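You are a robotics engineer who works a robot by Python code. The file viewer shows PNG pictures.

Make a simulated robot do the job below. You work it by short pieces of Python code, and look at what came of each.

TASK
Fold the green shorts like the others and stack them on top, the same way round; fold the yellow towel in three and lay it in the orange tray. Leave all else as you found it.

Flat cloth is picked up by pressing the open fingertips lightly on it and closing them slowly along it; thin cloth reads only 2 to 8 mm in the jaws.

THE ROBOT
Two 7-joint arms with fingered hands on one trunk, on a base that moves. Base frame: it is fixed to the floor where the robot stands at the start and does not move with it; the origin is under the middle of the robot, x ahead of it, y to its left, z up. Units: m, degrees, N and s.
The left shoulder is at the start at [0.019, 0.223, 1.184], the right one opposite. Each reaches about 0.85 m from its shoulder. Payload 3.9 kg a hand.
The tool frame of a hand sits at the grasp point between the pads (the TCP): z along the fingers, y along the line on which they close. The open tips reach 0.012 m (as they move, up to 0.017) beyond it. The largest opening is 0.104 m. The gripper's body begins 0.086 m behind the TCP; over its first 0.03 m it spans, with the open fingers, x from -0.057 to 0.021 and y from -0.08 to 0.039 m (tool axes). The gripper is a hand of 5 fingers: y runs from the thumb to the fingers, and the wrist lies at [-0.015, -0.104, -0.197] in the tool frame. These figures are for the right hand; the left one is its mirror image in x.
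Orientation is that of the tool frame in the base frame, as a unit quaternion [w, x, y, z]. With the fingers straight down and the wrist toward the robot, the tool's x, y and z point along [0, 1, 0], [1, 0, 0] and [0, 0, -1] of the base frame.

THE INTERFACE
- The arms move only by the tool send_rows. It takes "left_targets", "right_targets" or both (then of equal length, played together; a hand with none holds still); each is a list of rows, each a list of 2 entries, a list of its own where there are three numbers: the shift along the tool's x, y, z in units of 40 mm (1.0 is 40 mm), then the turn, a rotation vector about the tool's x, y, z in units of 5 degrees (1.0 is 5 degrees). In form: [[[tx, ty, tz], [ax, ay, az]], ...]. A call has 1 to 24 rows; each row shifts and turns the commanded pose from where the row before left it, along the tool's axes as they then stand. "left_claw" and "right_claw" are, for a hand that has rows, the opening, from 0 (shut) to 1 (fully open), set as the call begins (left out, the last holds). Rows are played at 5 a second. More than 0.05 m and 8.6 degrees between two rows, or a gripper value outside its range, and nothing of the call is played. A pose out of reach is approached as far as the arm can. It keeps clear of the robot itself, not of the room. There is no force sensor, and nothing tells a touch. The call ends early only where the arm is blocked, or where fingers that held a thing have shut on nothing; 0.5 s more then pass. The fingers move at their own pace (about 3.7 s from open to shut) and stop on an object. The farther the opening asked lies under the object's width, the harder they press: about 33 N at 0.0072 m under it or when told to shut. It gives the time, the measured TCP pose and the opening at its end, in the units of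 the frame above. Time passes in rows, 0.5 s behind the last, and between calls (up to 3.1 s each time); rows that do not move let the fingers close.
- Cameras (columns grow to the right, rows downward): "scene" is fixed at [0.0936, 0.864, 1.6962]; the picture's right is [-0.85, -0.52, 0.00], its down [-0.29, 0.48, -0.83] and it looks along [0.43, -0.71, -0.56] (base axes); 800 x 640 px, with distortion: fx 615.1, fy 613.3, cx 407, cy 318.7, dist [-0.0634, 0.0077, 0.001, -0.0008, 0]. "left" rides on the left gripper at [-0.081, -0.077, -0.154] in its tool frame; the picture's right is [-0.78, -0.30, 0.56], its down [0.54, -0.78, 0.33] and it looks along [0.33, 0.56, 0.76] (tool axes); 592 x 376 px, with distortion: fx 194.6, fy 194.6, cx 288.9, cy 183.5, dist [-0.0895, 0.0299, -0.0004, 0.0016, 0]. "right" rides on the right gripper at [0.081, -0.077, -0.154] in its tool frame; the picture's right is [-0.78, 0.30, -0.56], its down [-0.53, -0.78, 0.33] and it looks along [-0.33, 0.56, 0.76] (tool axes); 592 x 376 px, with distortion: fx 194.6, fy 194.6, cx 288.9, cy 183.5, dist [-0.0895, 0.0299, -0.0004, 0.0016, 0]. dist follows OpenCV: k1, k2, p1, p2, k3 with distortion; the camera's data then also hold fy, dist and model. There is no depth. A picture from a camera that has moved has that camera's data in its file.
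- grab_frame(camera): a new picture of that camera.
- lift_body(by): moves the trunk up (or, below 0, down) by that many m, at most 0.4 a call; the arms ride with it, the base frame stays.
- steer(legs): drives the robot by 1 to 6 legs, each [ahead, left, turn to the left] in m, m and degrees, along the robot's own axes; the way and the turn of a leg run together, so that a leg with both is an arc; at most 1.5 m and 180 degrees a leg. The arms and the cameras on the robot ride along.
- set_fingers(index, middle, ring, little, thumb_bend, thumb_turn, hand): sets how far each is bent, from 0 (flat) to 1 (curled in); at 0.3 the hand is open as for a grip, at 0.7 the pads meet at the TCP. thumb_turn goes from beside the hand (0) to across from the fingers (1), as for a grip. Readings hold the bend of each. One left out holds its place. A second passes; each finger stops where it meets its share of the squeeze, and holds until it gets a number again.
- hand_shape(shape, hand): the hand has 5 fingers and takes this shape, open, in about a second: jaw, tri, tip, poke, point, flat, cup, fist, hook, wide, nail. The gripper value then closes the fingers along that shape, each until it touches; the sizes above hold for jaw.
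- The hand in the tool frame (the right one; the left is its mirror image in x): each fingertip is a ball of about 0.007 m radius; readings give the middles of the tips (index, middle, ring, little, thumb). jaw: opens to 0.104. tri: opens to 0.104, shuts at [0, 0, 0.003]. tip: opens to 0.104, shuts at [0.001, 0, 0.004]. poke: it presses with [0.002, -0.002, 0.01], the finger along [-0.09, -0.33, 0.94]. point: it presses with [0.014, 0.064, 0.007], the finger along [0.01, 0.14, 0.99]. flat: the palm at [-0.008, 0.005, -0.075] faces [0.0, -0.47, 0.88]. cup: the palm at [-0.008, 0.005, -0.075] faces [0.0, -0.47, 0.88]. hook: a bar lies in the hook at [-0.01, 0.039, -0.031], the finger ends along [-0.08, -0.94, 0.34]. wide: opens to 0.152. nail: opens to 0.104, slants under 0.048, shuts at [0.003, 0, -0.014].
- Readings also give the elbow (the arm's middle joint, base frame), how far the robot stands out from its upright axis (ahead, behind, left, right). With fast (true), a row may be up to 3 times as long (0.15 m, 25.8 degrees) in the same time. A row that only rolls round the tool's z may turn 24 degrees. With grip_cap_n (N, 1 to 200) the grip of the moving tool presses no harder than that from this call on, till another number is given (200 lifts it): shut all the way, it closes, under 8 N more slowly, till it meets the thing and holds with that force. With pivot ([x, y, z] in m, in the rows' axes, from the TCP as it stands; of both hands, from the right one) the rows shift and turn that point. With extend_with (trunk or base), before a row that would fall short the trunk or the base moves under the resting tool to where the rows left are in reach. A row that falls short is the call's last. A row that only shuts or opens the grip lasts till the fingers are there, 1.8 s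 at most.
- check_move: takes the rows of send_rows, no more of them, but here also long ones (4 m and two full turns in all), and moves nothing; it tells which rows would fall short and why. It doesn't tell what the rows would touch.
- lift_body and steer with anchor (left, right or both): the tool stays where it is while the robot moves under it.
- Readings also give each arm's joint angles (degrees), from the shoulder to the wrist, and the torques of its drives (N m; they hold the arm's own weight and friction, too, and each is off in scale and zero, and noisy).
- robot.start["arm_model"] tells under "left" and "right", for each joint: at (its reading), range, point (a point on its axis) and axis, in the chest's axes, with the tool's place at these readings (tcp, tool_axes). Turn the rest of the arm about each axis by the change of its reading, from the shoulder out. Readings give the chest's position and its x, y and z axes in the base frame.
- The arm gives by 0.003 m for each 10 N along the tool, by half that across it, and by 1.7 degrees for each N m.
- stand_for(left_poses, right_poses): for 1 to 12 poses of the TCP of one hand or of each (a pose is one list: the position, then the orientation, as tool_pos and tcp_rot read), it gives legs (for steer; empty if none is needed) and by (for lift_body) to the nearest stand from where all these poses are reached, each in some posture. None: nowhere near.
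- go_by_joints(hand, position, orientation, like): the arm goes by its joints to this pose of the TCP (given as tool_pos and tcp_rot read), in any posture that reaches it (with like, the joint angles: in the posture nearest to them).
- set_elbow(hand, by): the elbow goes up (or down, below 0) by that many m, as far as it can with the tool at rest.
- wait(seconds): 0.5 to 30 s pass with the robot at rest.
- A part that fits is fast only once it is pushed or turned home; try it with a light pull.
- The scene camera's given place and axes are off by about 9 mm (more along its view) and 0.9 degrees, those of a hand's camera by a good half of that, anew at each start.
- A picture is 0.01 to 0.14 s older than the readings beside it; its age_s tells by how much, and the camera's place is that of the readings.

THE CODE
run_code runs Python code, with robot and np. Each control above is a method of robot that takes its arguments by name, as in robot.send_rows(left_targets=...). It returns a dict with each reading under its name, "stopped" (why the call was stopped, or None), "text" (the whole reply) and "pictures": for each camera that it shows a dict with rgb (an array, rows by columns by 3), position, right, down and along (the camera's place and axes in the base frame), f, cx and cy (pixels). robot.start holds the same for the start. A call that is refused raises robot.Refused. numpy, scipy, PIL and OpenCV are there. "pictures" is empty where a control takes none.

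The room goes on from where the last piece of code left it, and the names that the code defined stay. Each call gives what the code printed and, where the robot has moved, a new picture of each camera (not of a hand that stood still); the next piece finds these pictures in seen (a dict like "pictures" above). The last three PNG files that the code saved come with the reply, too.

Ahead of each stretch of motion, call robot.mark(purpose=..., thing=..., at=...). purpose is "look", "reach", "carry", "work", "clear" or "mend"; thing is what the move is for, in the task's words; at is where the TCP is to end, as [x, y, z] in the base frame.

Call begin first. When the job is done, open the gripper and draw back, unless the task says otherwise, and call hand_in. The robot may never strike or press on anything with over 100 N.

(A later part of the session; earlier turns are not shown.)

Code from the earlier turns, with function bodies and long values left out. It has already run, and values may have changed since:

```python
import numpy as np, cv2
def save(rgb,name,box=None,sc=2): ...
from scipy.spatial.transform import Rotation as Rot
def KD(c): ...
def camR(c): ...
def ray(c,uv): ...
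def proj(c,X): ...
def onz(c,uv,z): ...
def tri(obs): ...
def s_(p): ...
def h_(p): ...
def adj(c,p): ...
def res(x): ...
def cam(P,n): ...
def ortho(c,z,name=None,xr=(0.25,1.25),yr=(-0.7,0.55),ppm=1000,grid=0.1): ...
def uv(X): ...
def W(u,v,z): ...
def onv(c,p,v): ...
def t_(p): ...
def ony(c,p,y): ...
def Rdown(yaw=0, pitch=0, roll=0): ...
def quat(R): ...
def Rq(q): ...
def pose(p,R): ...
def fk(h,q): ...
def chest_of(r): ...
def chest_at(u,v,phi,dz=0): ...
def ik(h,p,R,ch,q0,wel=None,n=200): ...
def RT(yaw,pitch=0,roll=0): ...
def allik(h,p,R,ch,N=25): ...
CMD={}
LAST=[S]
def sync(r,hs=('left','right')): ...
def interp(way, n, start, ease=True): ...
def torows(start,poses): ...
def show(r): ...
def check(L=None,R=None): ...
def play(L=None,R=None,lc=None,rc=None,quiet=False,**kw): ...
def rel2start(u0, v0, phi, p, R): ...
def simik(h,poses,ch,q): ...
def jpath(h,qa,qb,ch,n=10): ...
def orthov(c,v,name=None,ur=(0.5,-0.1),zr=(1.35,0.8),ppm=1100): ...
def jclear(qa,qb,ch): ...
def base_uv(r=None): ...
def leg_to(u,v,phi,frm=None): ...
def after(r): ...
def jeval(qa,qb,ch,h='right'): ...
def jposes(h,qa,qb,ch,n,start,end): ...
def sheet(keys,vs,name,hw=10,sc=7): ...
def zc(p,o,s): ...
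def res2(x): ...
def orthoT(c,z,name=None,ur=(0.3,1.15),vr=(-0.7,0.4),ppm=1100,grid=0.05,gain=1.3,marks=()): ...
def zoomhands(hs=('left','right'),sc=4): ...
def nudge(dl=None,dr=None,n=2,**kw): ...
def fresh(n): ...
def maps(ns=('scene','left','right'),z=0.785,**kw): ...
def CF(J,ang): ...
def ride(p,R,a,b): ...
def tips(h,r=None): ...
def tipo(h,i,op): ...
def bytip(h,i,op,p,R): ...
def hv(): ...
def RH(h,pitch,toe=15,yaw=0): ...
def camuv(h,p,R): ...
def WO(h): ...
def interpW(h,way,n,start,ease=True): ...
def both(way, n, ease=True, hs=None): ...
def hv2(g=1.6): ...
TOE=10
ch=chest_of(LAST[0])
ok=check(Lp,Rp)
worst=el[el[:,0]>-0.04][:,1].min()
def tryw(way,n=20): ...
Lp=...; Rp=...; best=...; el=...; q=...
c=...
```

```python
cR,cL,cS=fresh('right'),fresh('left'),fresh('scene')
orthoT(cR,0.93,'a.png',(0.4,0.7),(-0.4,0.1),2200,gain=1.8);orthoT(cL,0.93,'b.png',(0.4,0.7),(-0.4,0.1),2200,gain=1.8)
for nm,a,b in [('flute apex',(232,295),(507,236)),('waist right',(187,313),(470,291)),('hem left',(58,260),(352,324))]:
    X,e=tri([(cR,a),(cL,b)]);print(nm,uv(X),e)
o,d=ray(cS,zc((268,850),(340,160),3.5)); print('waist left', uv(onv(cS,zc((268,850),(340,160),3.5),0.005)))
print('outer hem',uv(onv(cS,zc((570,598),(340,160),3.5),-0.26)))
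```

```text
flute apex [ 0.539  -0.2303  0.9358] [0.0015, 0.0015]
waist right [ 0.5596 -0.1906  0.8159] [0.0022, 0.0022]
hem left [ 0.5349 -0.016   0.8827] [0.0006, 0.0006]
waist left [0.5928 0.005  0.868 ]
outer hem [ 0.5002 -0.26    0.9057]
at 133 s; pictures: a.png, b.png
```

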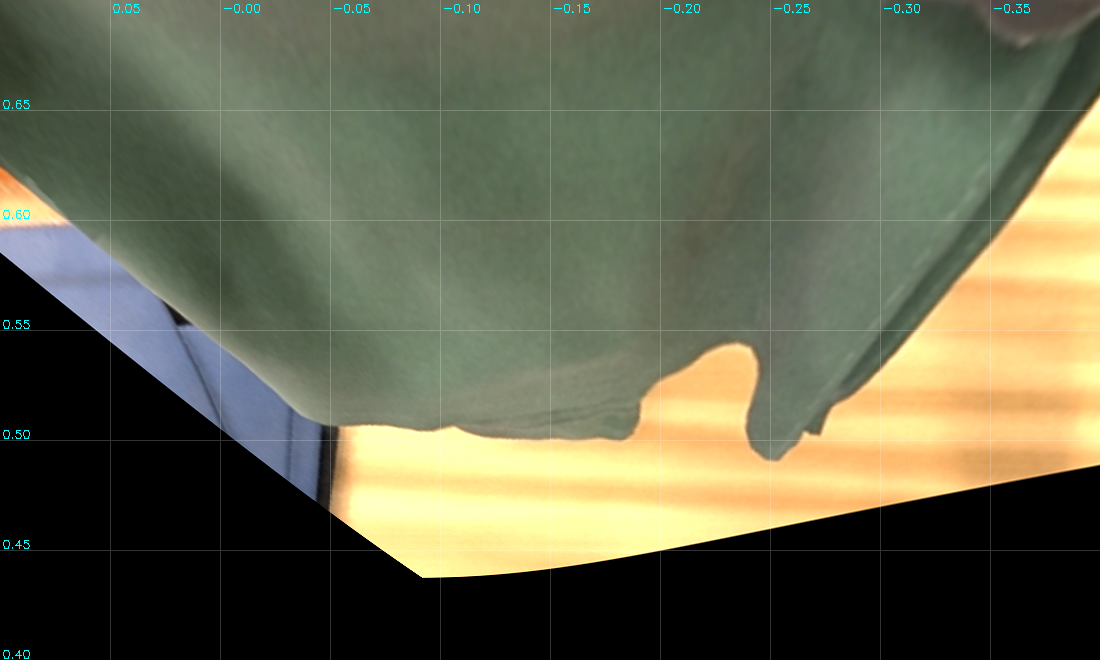

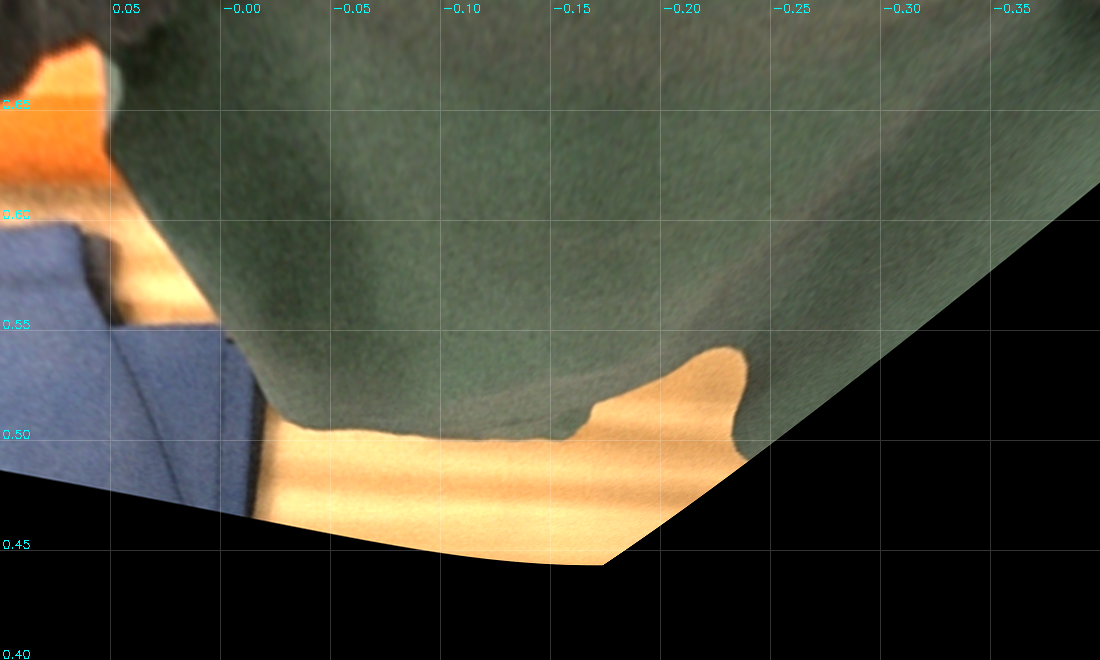

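```python
def RP(h,th,roll): return RH(h,th,TOE)@Rot.from_euler('z',-roll if h=='right' else roll,degrees=True).as_matrix()
def pair(way,n,ease=True,sep=0.196,start=None):
    # way: (u, v of left hand, z, pitch, roll right, roll left)
    s=start or (CMD['left'],CMD['right'])
    return (interp([(W(w[0],w[1],w[2]),RP('left',w[3],w[5])) for w in way],n,s[0],ease),
            interp([(W(w[0],w[1]-sep,w[2]),RP('right',w[3],w[4])) for w in way],n,s[1],ease))
Lp,Rp=pair([(0.55,0.0,1.112,32,10,2),(0.60,0.15,1.112,30,25,6)],12)
ch=chest_of(LAST[0]); ql=simik('left',Lp[-1:],ch,LAST[0]['left_joint angles']); qr=simik('right',Rp,ch,LAST[0]['right_joint angles'])
b=base_uv(); SD=(b[0],b[1]+0.11,b[2]); chD=chest_at(*SD)
st=(ride(*Lp[-1],b,SD),ride(*Rp[-1],b,SD))
L2,R2=pair([(0.665,0.265,1.085,30,25,6),(0.60,0.265,1.03,36,25,6),(0.53,0.268,0.95,46,25,6),(0.485,0.277,0.88,55,20,4),(0.464,0.281,0.832,60,12,2)],22,start=st)
simik('left',L2,chD,ql); simik('right',R2,chD,qr)
if check(Lp,Rp):
    r=play(Lp,Rp)
    r=after(robot.steer(legs=[leg_to(*SD)]))
    cR,cL,cS=fresh('right'),fresh('left'),fresh('scene')
    orthoT(cR,0.95,'a.png',(0.45,0.78),(-0.1,0.4),2200,gain=1.8)
    save(np.clip(cS['rgb']*1.5,0,255),'s0.png',(200,230,560,600),3.2)
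```

```text
left 0 [ 46.  46. -19. 114.  35. -71.  34.] 0.0 0.0 elbow [0.2494 0.3735 1.0327] wrist [0.4165 0.2097 1.2252]
right 0 [ 43.  17. -22. 118.  18. -77.  27.] 0.0 0.0 elbow [ 0.1912 -0.3917  0.9614] wrist [ 0.3421 -0.2741  1.1964]
right 3 [ 50.  15. -26. 112.  23. -77.  21.] 0.0 0.0 elbow [ 0.2197 -0.383   0.9868] wrist [ 0.368  -0.257   1.2191]
right 6 [ 55.   9. -32. 104.  22. -74.  18.] 0.0 0.0 elbow [ 0.2439 -0.3492  1.002 ] wrist [ 0.3947 -0.2058  1.2223]
right 9 [ 59.   3. -36.  95.  21. -71.  16.] 0.0 0.0 elbow [ 0.2625 -0.3169  1.02  ] wrist [ 0.4195 -0.1592  1.2257]
right 11 [ 61.  -0. -37.  91.  22. -69.  14.] 0.0 0.0 elbow [ 0.2701 -0.3011  1.03  ] wrist [ 0.4314 -0.1372  1.2274]
left 0 [ 47.  45. -20. 111.  35. -70.  33.] 0.0 0.0 elbow [0.2514 0.4796 1.0321] wrist [0.4273 0.3205 1.2207]
left 3 [ 49.  42. -22. 102.  34. -64.  29.] 0.0 0.0 elbow [0.2635 0.4644 1.0302] wrist [0.4682 0.3237 1.2037]
left 6 [ 40.  44. -20. 107.  29. -58.  32.] 0.0 0.0 elbow [0.2327 0.4764 1.0056] wrist [0.4438 0.3247 1.1614]
left 9 [ 22.  45. -14. 118.  18. -50.  38.] 0.0 0.0 elbow [0.1709 0.4908 0.9701] wrist [0.3886 0.3253 1.1006]
left 12 [  3.  39.  -7. 123.   3. -37.  40.] 0.0 0.0 elbow [0.094  0.4797 0.9303] wrist [0.3366 0.3272 1.0287]
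left 15 [-11.  28.  -0. 121. -10. -20.  39.] 0.0 0.0 elbow [0.0164 0.4373 0.8981] wrist [0.2944 0.3307 0.9544]
left 18 [-18.  16.   5. 115. -16.  -1.  35.] 0.0 0.0 elbow [-0.0346  0.384   0.883 ] wrist [0.2641 0.3333 0.8884]
left 21 [-20.   9.   8. 107. -17.  13.  32.] 0.0 0.0 elbow [-0.0535  0.3461  0.8775] wrist [0.2466 0.3336 0.8375]
right 0 [ 62.  -1. -37.  87.  22. -66.  13.] 0.0 0.0 elbow [ 0.2693 -0.1874  1.0332] wrist [ 0.4421 -0.0263  1.223 ]
right 3 [ 64.  -3. -38.  75.  24. -58.   9.] 0.0 0.0 elbow [ 0.2761 -0.1757  1.0455] wrist [ 0.483  -0.0232  1.206 ]
right 6 [ 57.  -1. -39.  83.  18. -55.  11.] 0.0 0.0 elbow [ 0.2552 -0.184   1.0084] wrist [ 0.4585 -0.0222  1.1644]
right 9 [ 44.   3. -42.  95.   8. -52.  14.] 0.0 0.0 elbow [ 0.2086 -0.1972  0.9525] wrist [ 0.403  -0.0216  1.1049]
right 12 [ 31.   5. -43. 103.  -4. -42.  16.] 0.0 0.0 elbow [ 0.1457 -0.2013  0.9044] wrist [ 0.3505 -0.0197  1.0345]
right 15 [ 15.   2. -41. 103. -21. -27.  19.] 0.0 0.0 elbow [ 0.0688 -0.1758  0.869 ] wrist [ 0.306  -0.0108  0.9604]
right 18 [  0.  -7. -32.  98. -34.  -8.  18.] 0.0 0.0 elbow [-0.005  -0.1155  0.86  ] wrist [0.2726 0.0015 0.8932]
right 21 [ -8. -17. -21.  90. -37.  11.  12.] 0.0 0.0 elbow [-0.0412 -0.0547  0.8752] wrist [0.2517 0.0149 0.8402]
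every row is in reach
t 135.9 base [-0.0048, -0.0501, -1.7] chest [-0.0203, -0.0499, 1.1855]
left uvz [0.5993, 0.1509, 1.1112] err mm [-0.8, 0.8, -0.8] [-0.3, -0.0, 0.2] open 0.0 elbow [0.2458 0.3763 1.037 ] 
   q [46.6, 47.3, -19.8, 114.3, 35.4, -70.7, 35.7] tq [13.42, 6.61, 6.6, 2.85, -0.82, 0.7, -0.24]
right uvz [0.5987, -0.0448, 1.1128] err mm [-1.4, 1.1, 0.8] [-0.1, -0.3, 0.0] open 0.0 elbow [ 0.2786 -0.3467  1.067 ] 
   q [68.5, 7.9, -49.8, 91.3, 27.6, -64.2, 26.0] tq [19.79, -0.76, 5.82, 3.32, -0.7, 0.76, -0.07]
t 138.0 base [-0.0132, 0.0545, -1.5] chest [-0.033, 0.0612, 1.1855]
left uvz [0.5989, 0.2631, 1.1107] err mm [0.0, 0.0, 0.0] [0.0, 0.0, 0.0] open 0.0 elbow [0.2449 0.4871 1.037 ] 
   q [46.5, 47.4, -19.7, 114.3, 35.4, -70.7, 35.8] tq [13.42, 6.4, 6.55, 2.66, -0.78, 0.79, -0.28]
right uvz [0.5982, 0.0675, 1.1128] err mm [0.0, 0.0, 0.0] [0.0, 0.0, 0.0] open 0.0 elbow [ 0.2788 -0.236   1.067 ] 
   q [68.4, 7.8, -49.8, 91.3, 27.4, -64.3, 26.1] tq [19.66, -0.22, 5.8, 3.48, -0.63, 0.92, -0.14]
base uv [-0.007  0.056 -7.8  ] out [0.66, 0.37, 0.54, 0.32]
at 140 s; pictures: scene, right, left, a.png, s0.png
```

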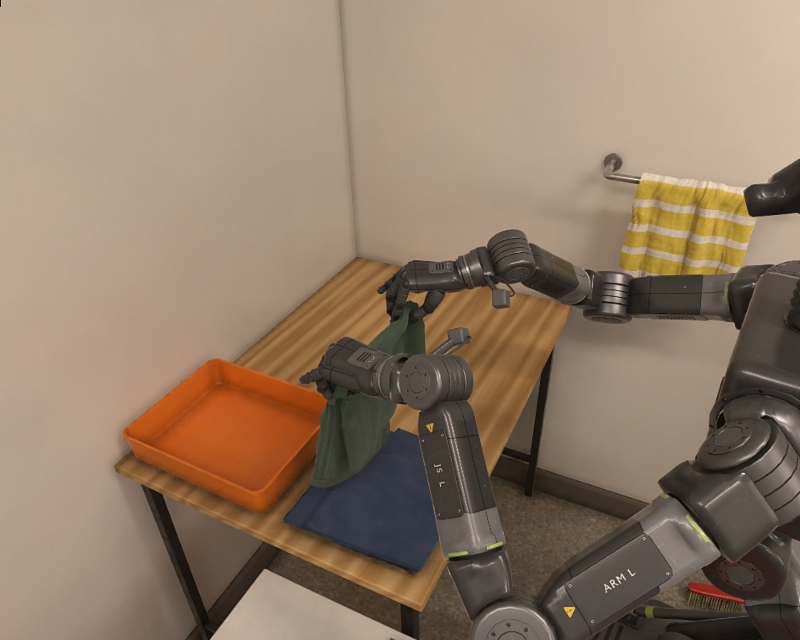

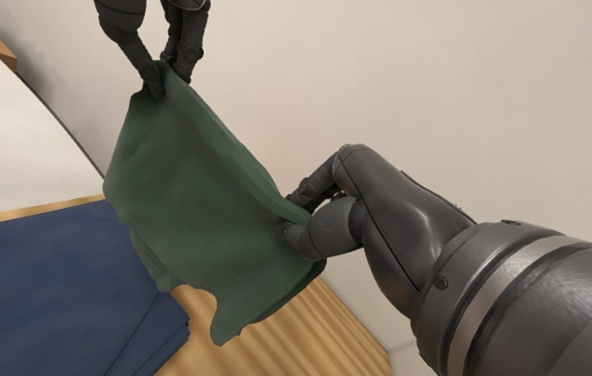

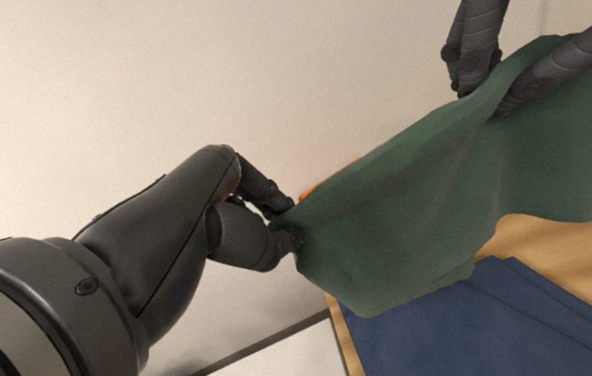

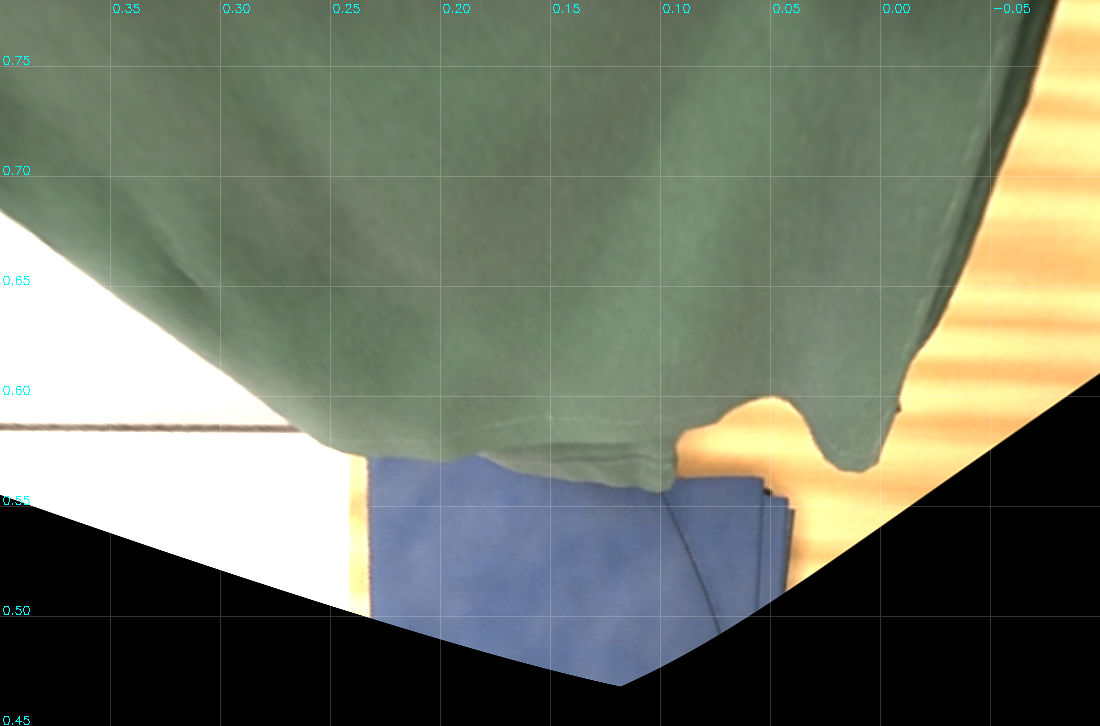

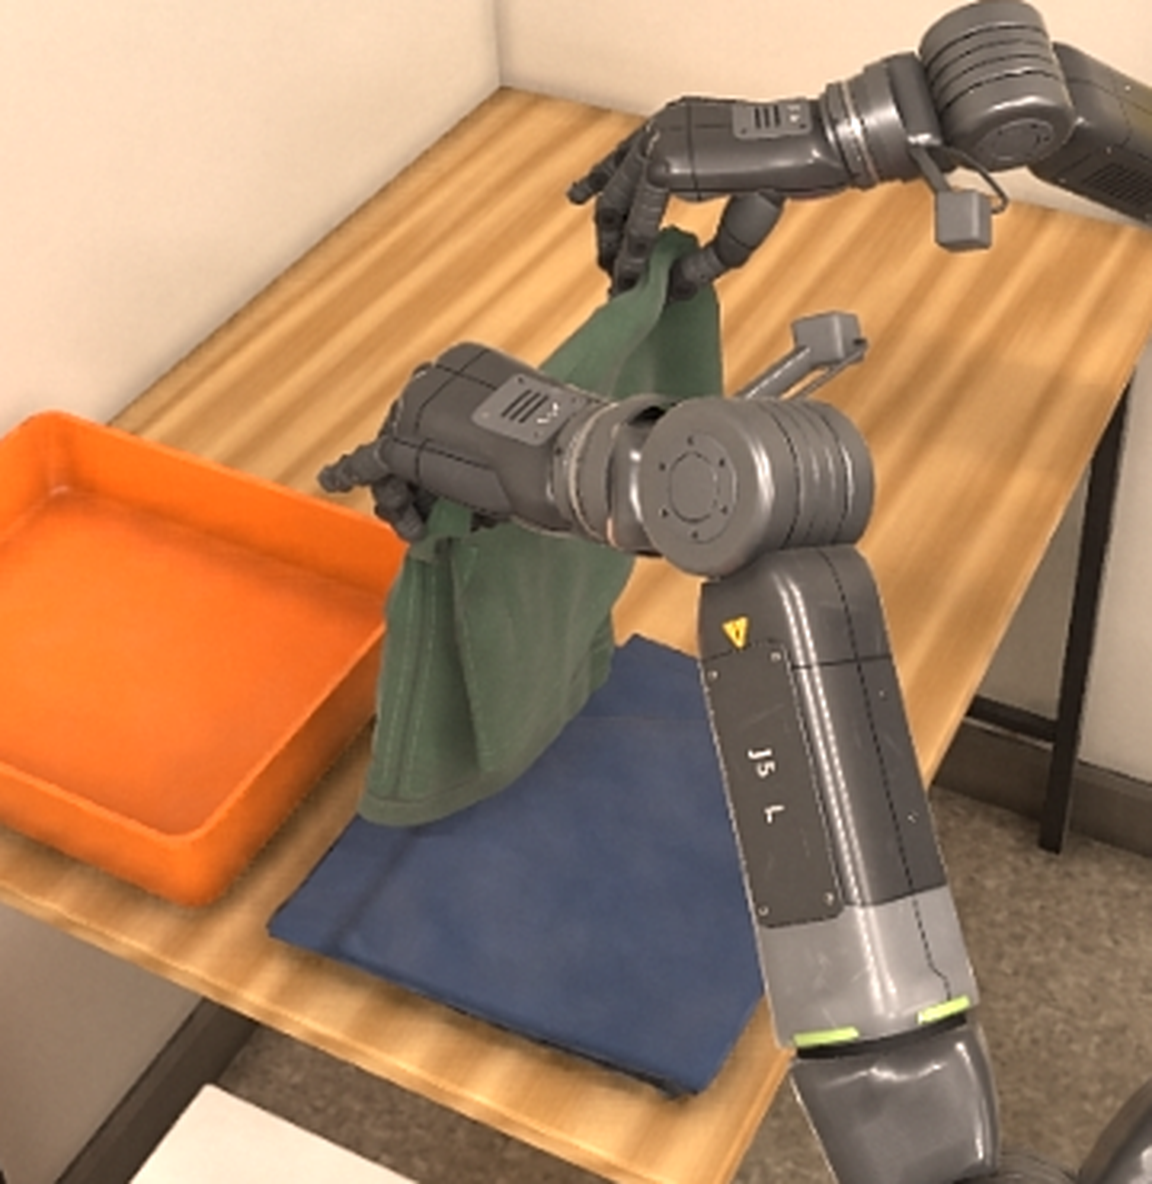

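```python
import inspect
L2,R2=pair([(0.665,0.265,1.085,30,25,6),(0.60,0.265,1.03,36,25,6),(0.53,0.268,0.95,46,25,6),(0.485,0.277,0.88,55,20,4),(0.464,0.281,0.832,60,12,2)],22)
print(check(L2,R2))
c=fresh('scene'); save(c['rgb'],'s.png')
c=fresh('left'); save(c['rgb'],'l.png',None,2)
c=fresh('right'); save(c['rgb'],'r.png',None,2)
```

```text
every row is in reach
True
at 141 s; pictures: scene, s.png, l.png, r.png
```

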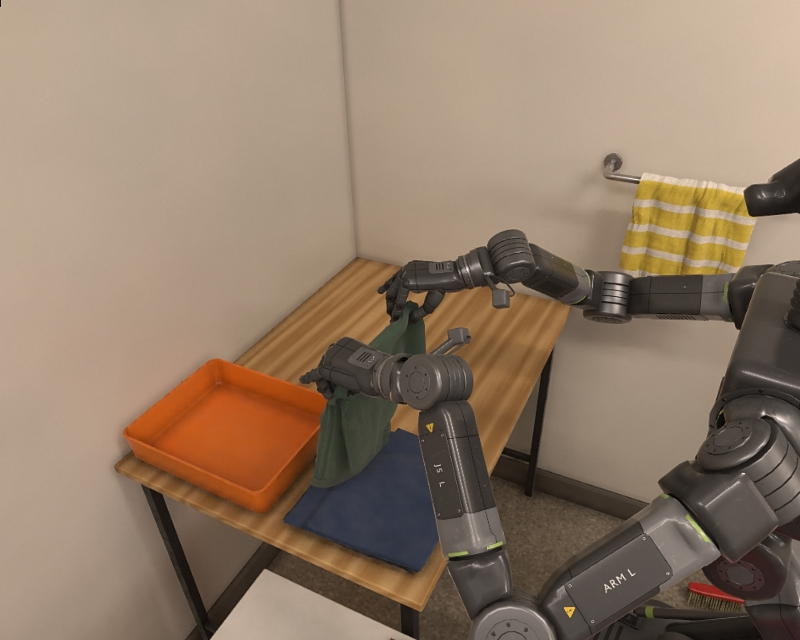

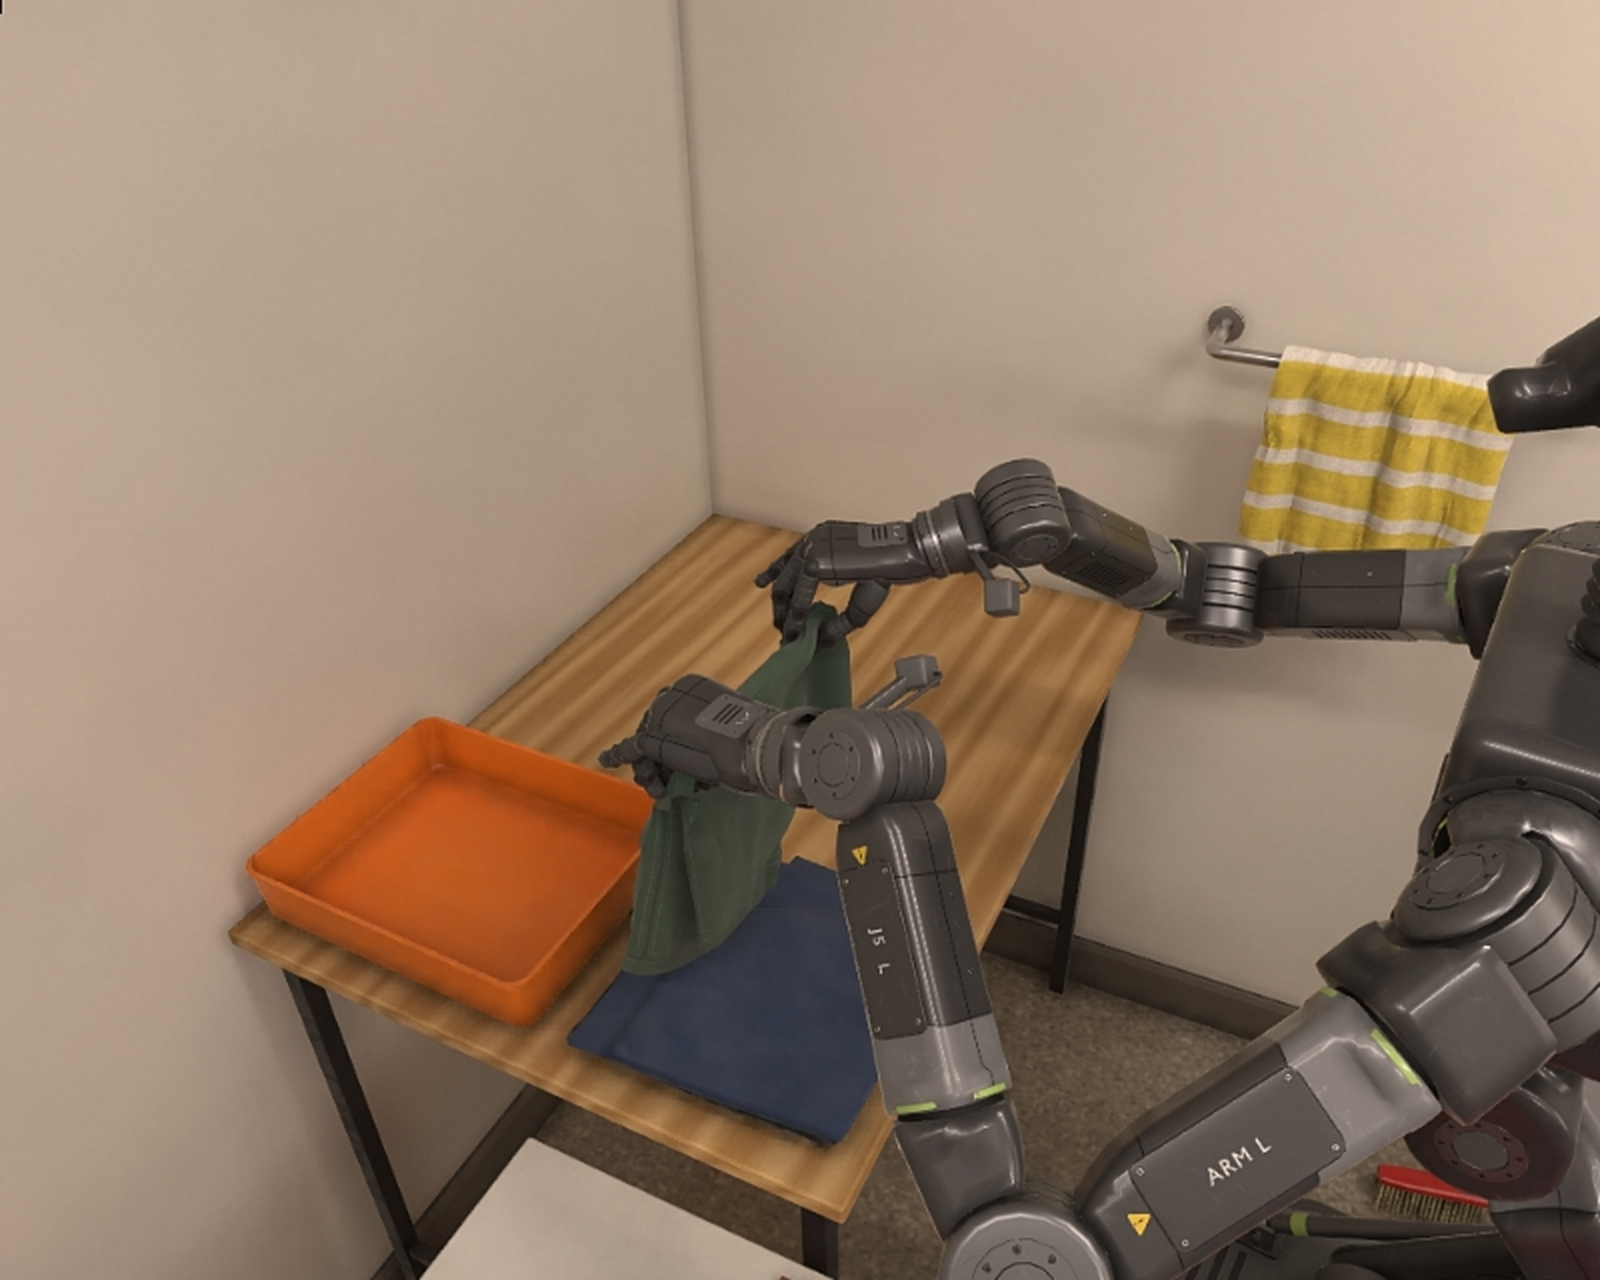

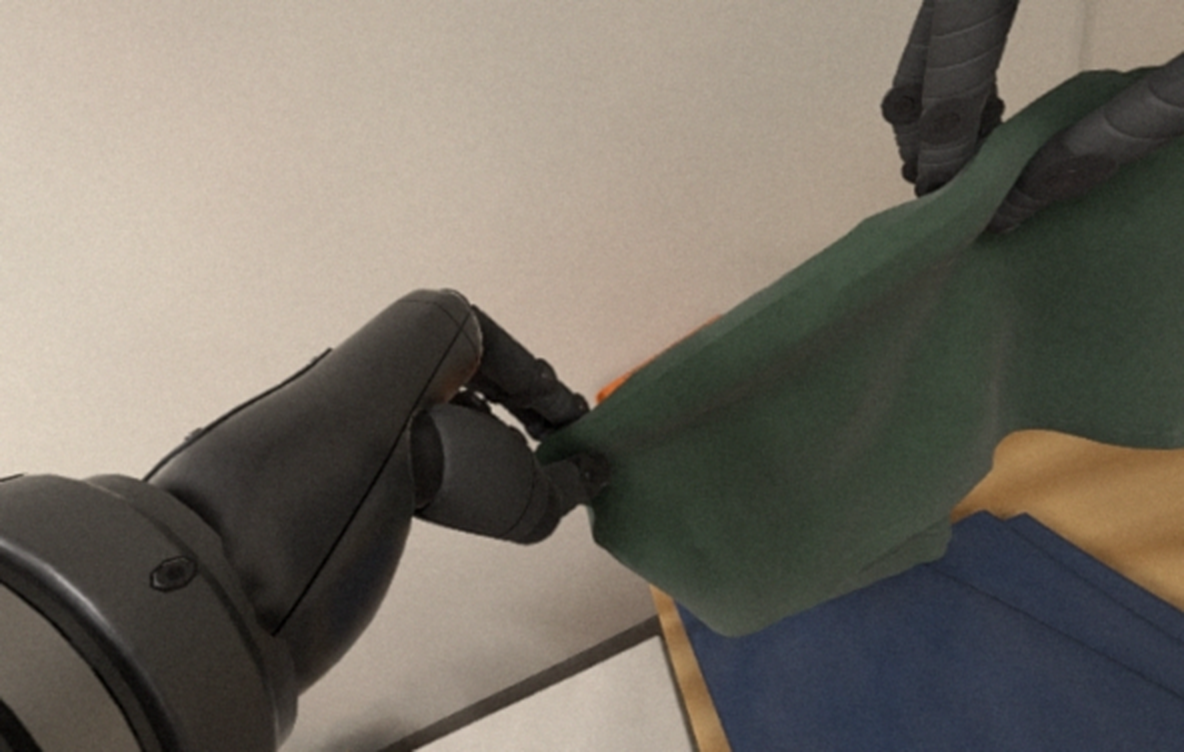

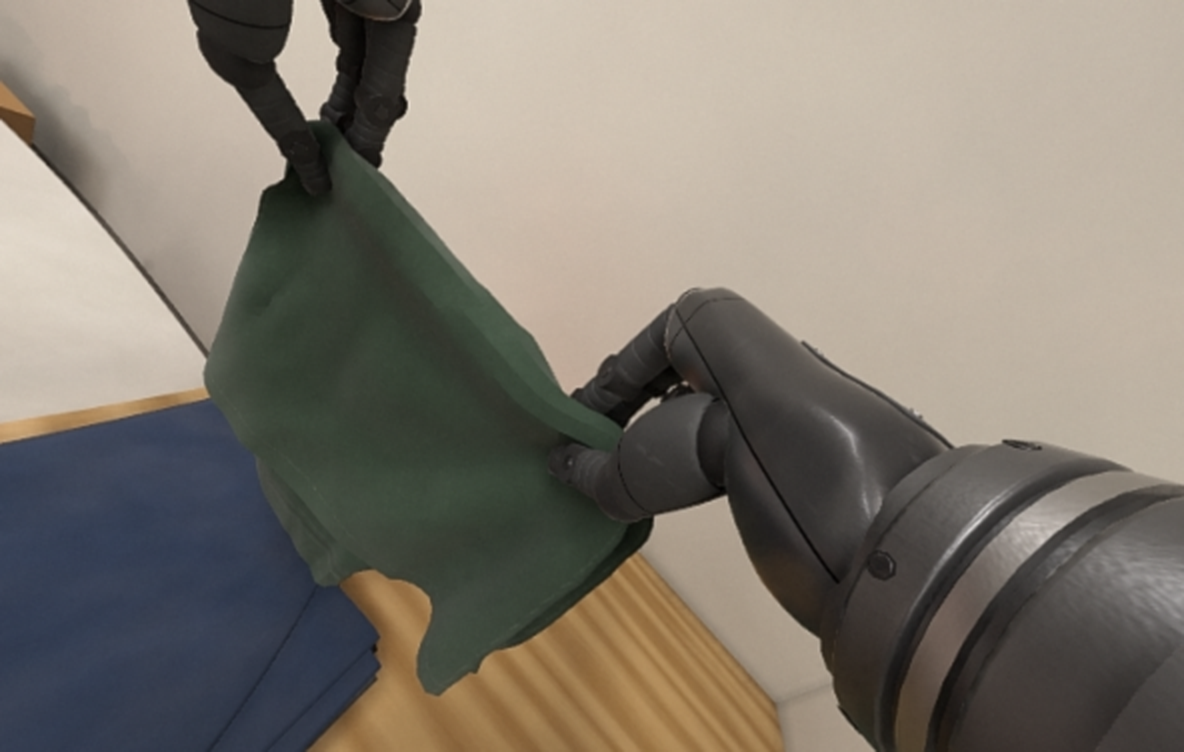

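```python
robot.mark(purpose='carry',thing='green shorts',at=[float(x) for x in (L2[-1][0]+R2[-1][0])/2])
for i,(p,R) in enumerate(L2): print(i,uv(p))
r=play(L2[:11],R2[:11])
c=fresh('scene'); save(c['rgb'],'s.png',(100,250,560,640),3)
maps(('left','right'),z=0.81,ur=(0.35,0.85),vr=(-0.1,0.42),ppm=1600)
```

```text
0 [0.6098 0.2634 1.1065]
1 [0.6222 0.2637 1.1017]
2 [0.636  0.2642 1.0963]
3 [0.6512 0.2646 1.0904]
4 [0.6628 0.265  1.0831]
5 [0.6484 0.265  1.0709]
6 [0.6331 0.265  1.058 ]
7 [0.6172 0.265  1.0445]
8 [0.6007 0.265  1.0306]
9 [0.5862 0.2656 1.0142]
10 [0.5715 0.2662 0.9975]
11 [0.5569 0.2668 0.9808]
12 [0.5424 0.2675 0.9642]
13 [0.5286 0.2683 0.9478]
14 [0.5174 0.2705 0.9303]
15 [0.5066 0.2727 0.9136]
16 [0.4965 0.2747 0.8978]
17 [0.4869 0.2766 0.883 ]
18 [0.4799 0.278  0.8684]
19 [0.474  0.2791 0.8548]
20 [0.4687 0.2801 0.8427]
21 [0.464 0.281 0.832]
t 144.4 base [-0.0132, 0.0545, -1.5] chest [-0.0334, 0.0594, 1.1854]
left uvz [0.5716, 0.2644, 0.9977] err mm [0.2, -1.8, 0.2] [0.2, -0.1, -0.0] open 0.0 elbow [0.1482 0.4947 0.964 ] 
   q [15.9, 45.6, -13.0, 120.5, 11.9, -46.2, 41.5] tq [10.02, 8.59, 6.38, 4.42, -0.45, 0.72, -0.25]
right uvz [0.572, 0.0694, 0.9976] err mm [0.1, -0.8, -0.4] [0.2, -0.3, 0.1] open 0.0 elbow [ 0.2132 -0.2469  0.968 ] 
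   q [47.9, 11.4, -53.8, 99.0, 3.1, -48.2, 31.2] tq [17.86, -2.76, 5.46, 4.82, -0.58, 0.73, -0.07]
at 146 s; pictures: scene, right, left, s.png, m_left.png, m_right.png
```

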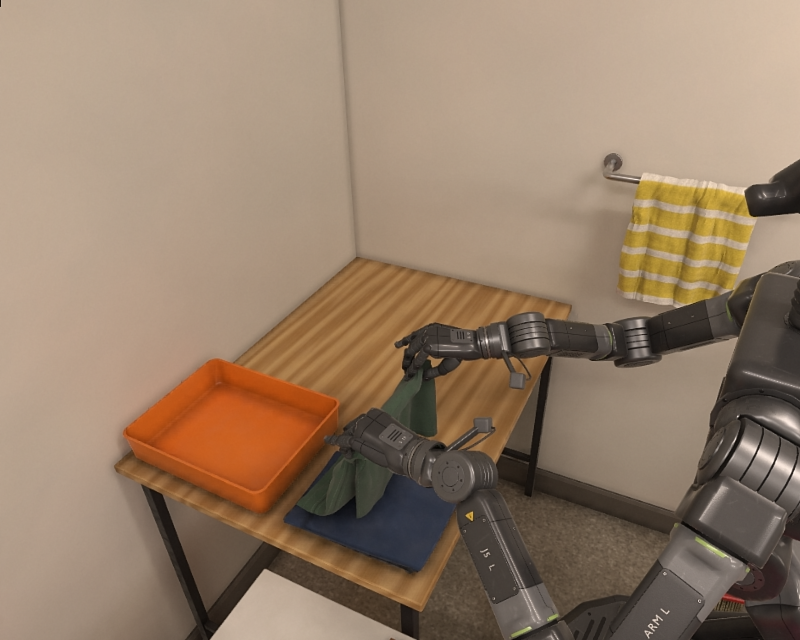

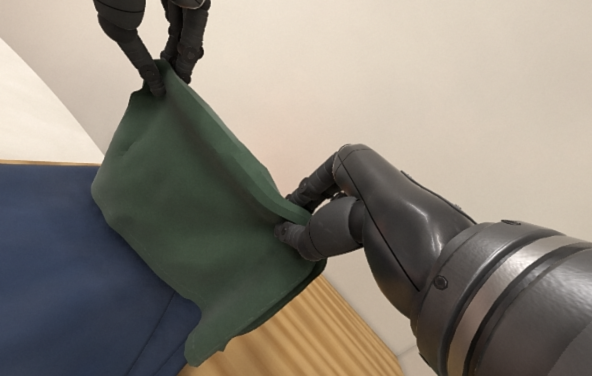

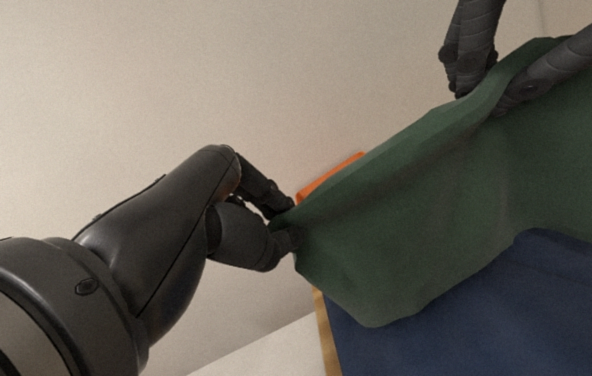

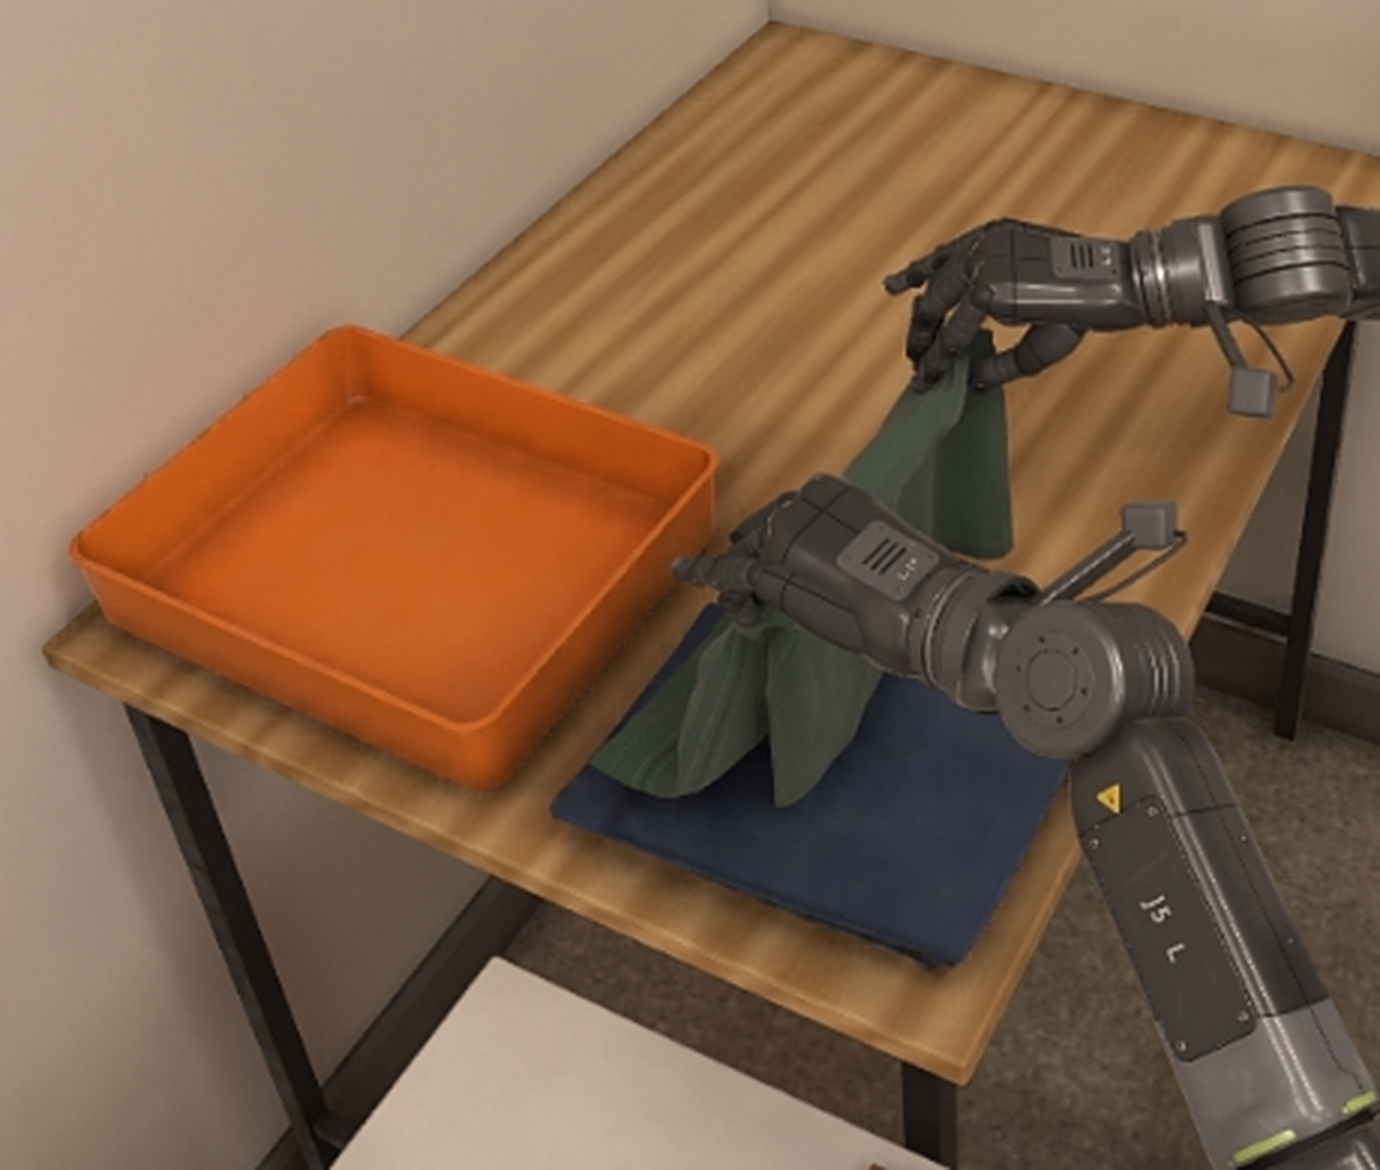

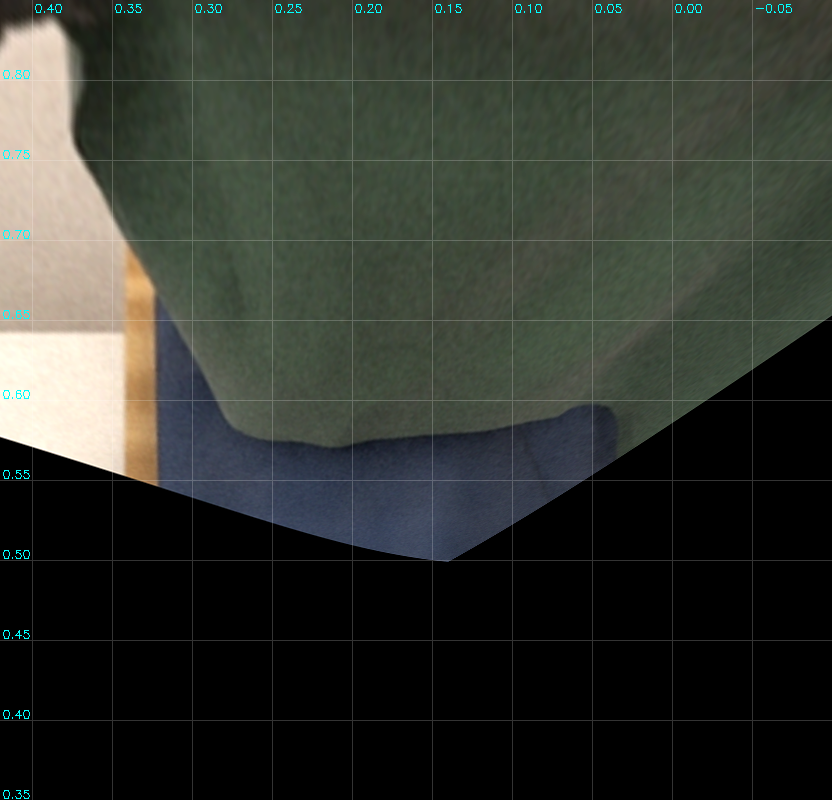

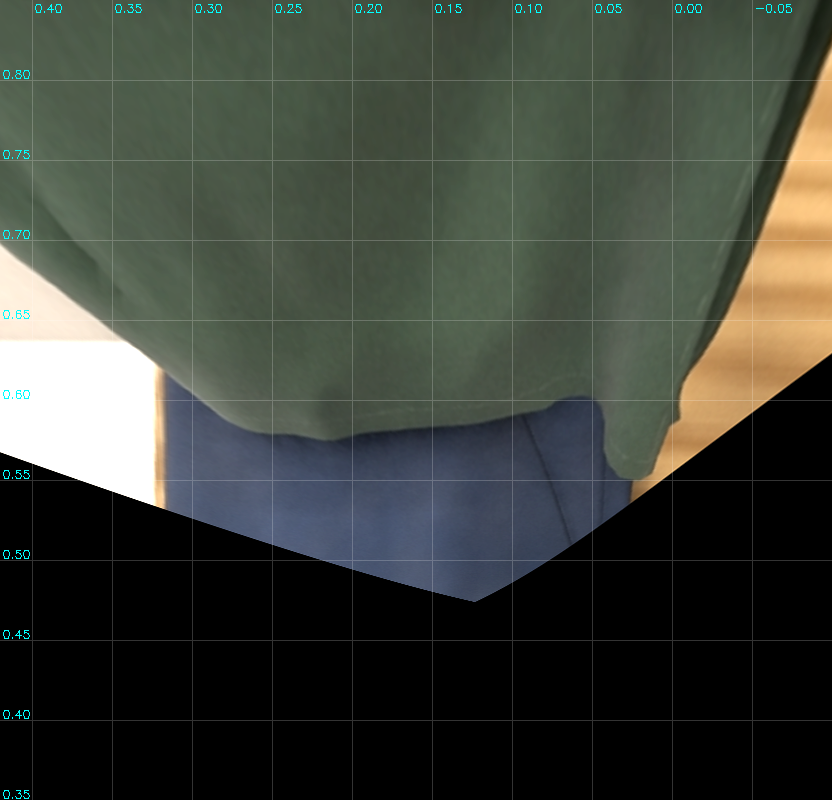

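```python
cs,cl,cr=fresh('scene'),fresh('left'),fresh('right')
save(cs['rgb'],'s.png',(270,340,470,560),6)
save(cl['rgb'],'l.png',(250,150,592,376),4)
save(cr['rgb'],'r.png',(50,120,350,376),4)
```

```text
at 146 s; pictures: s.png, l.png, r.png
```

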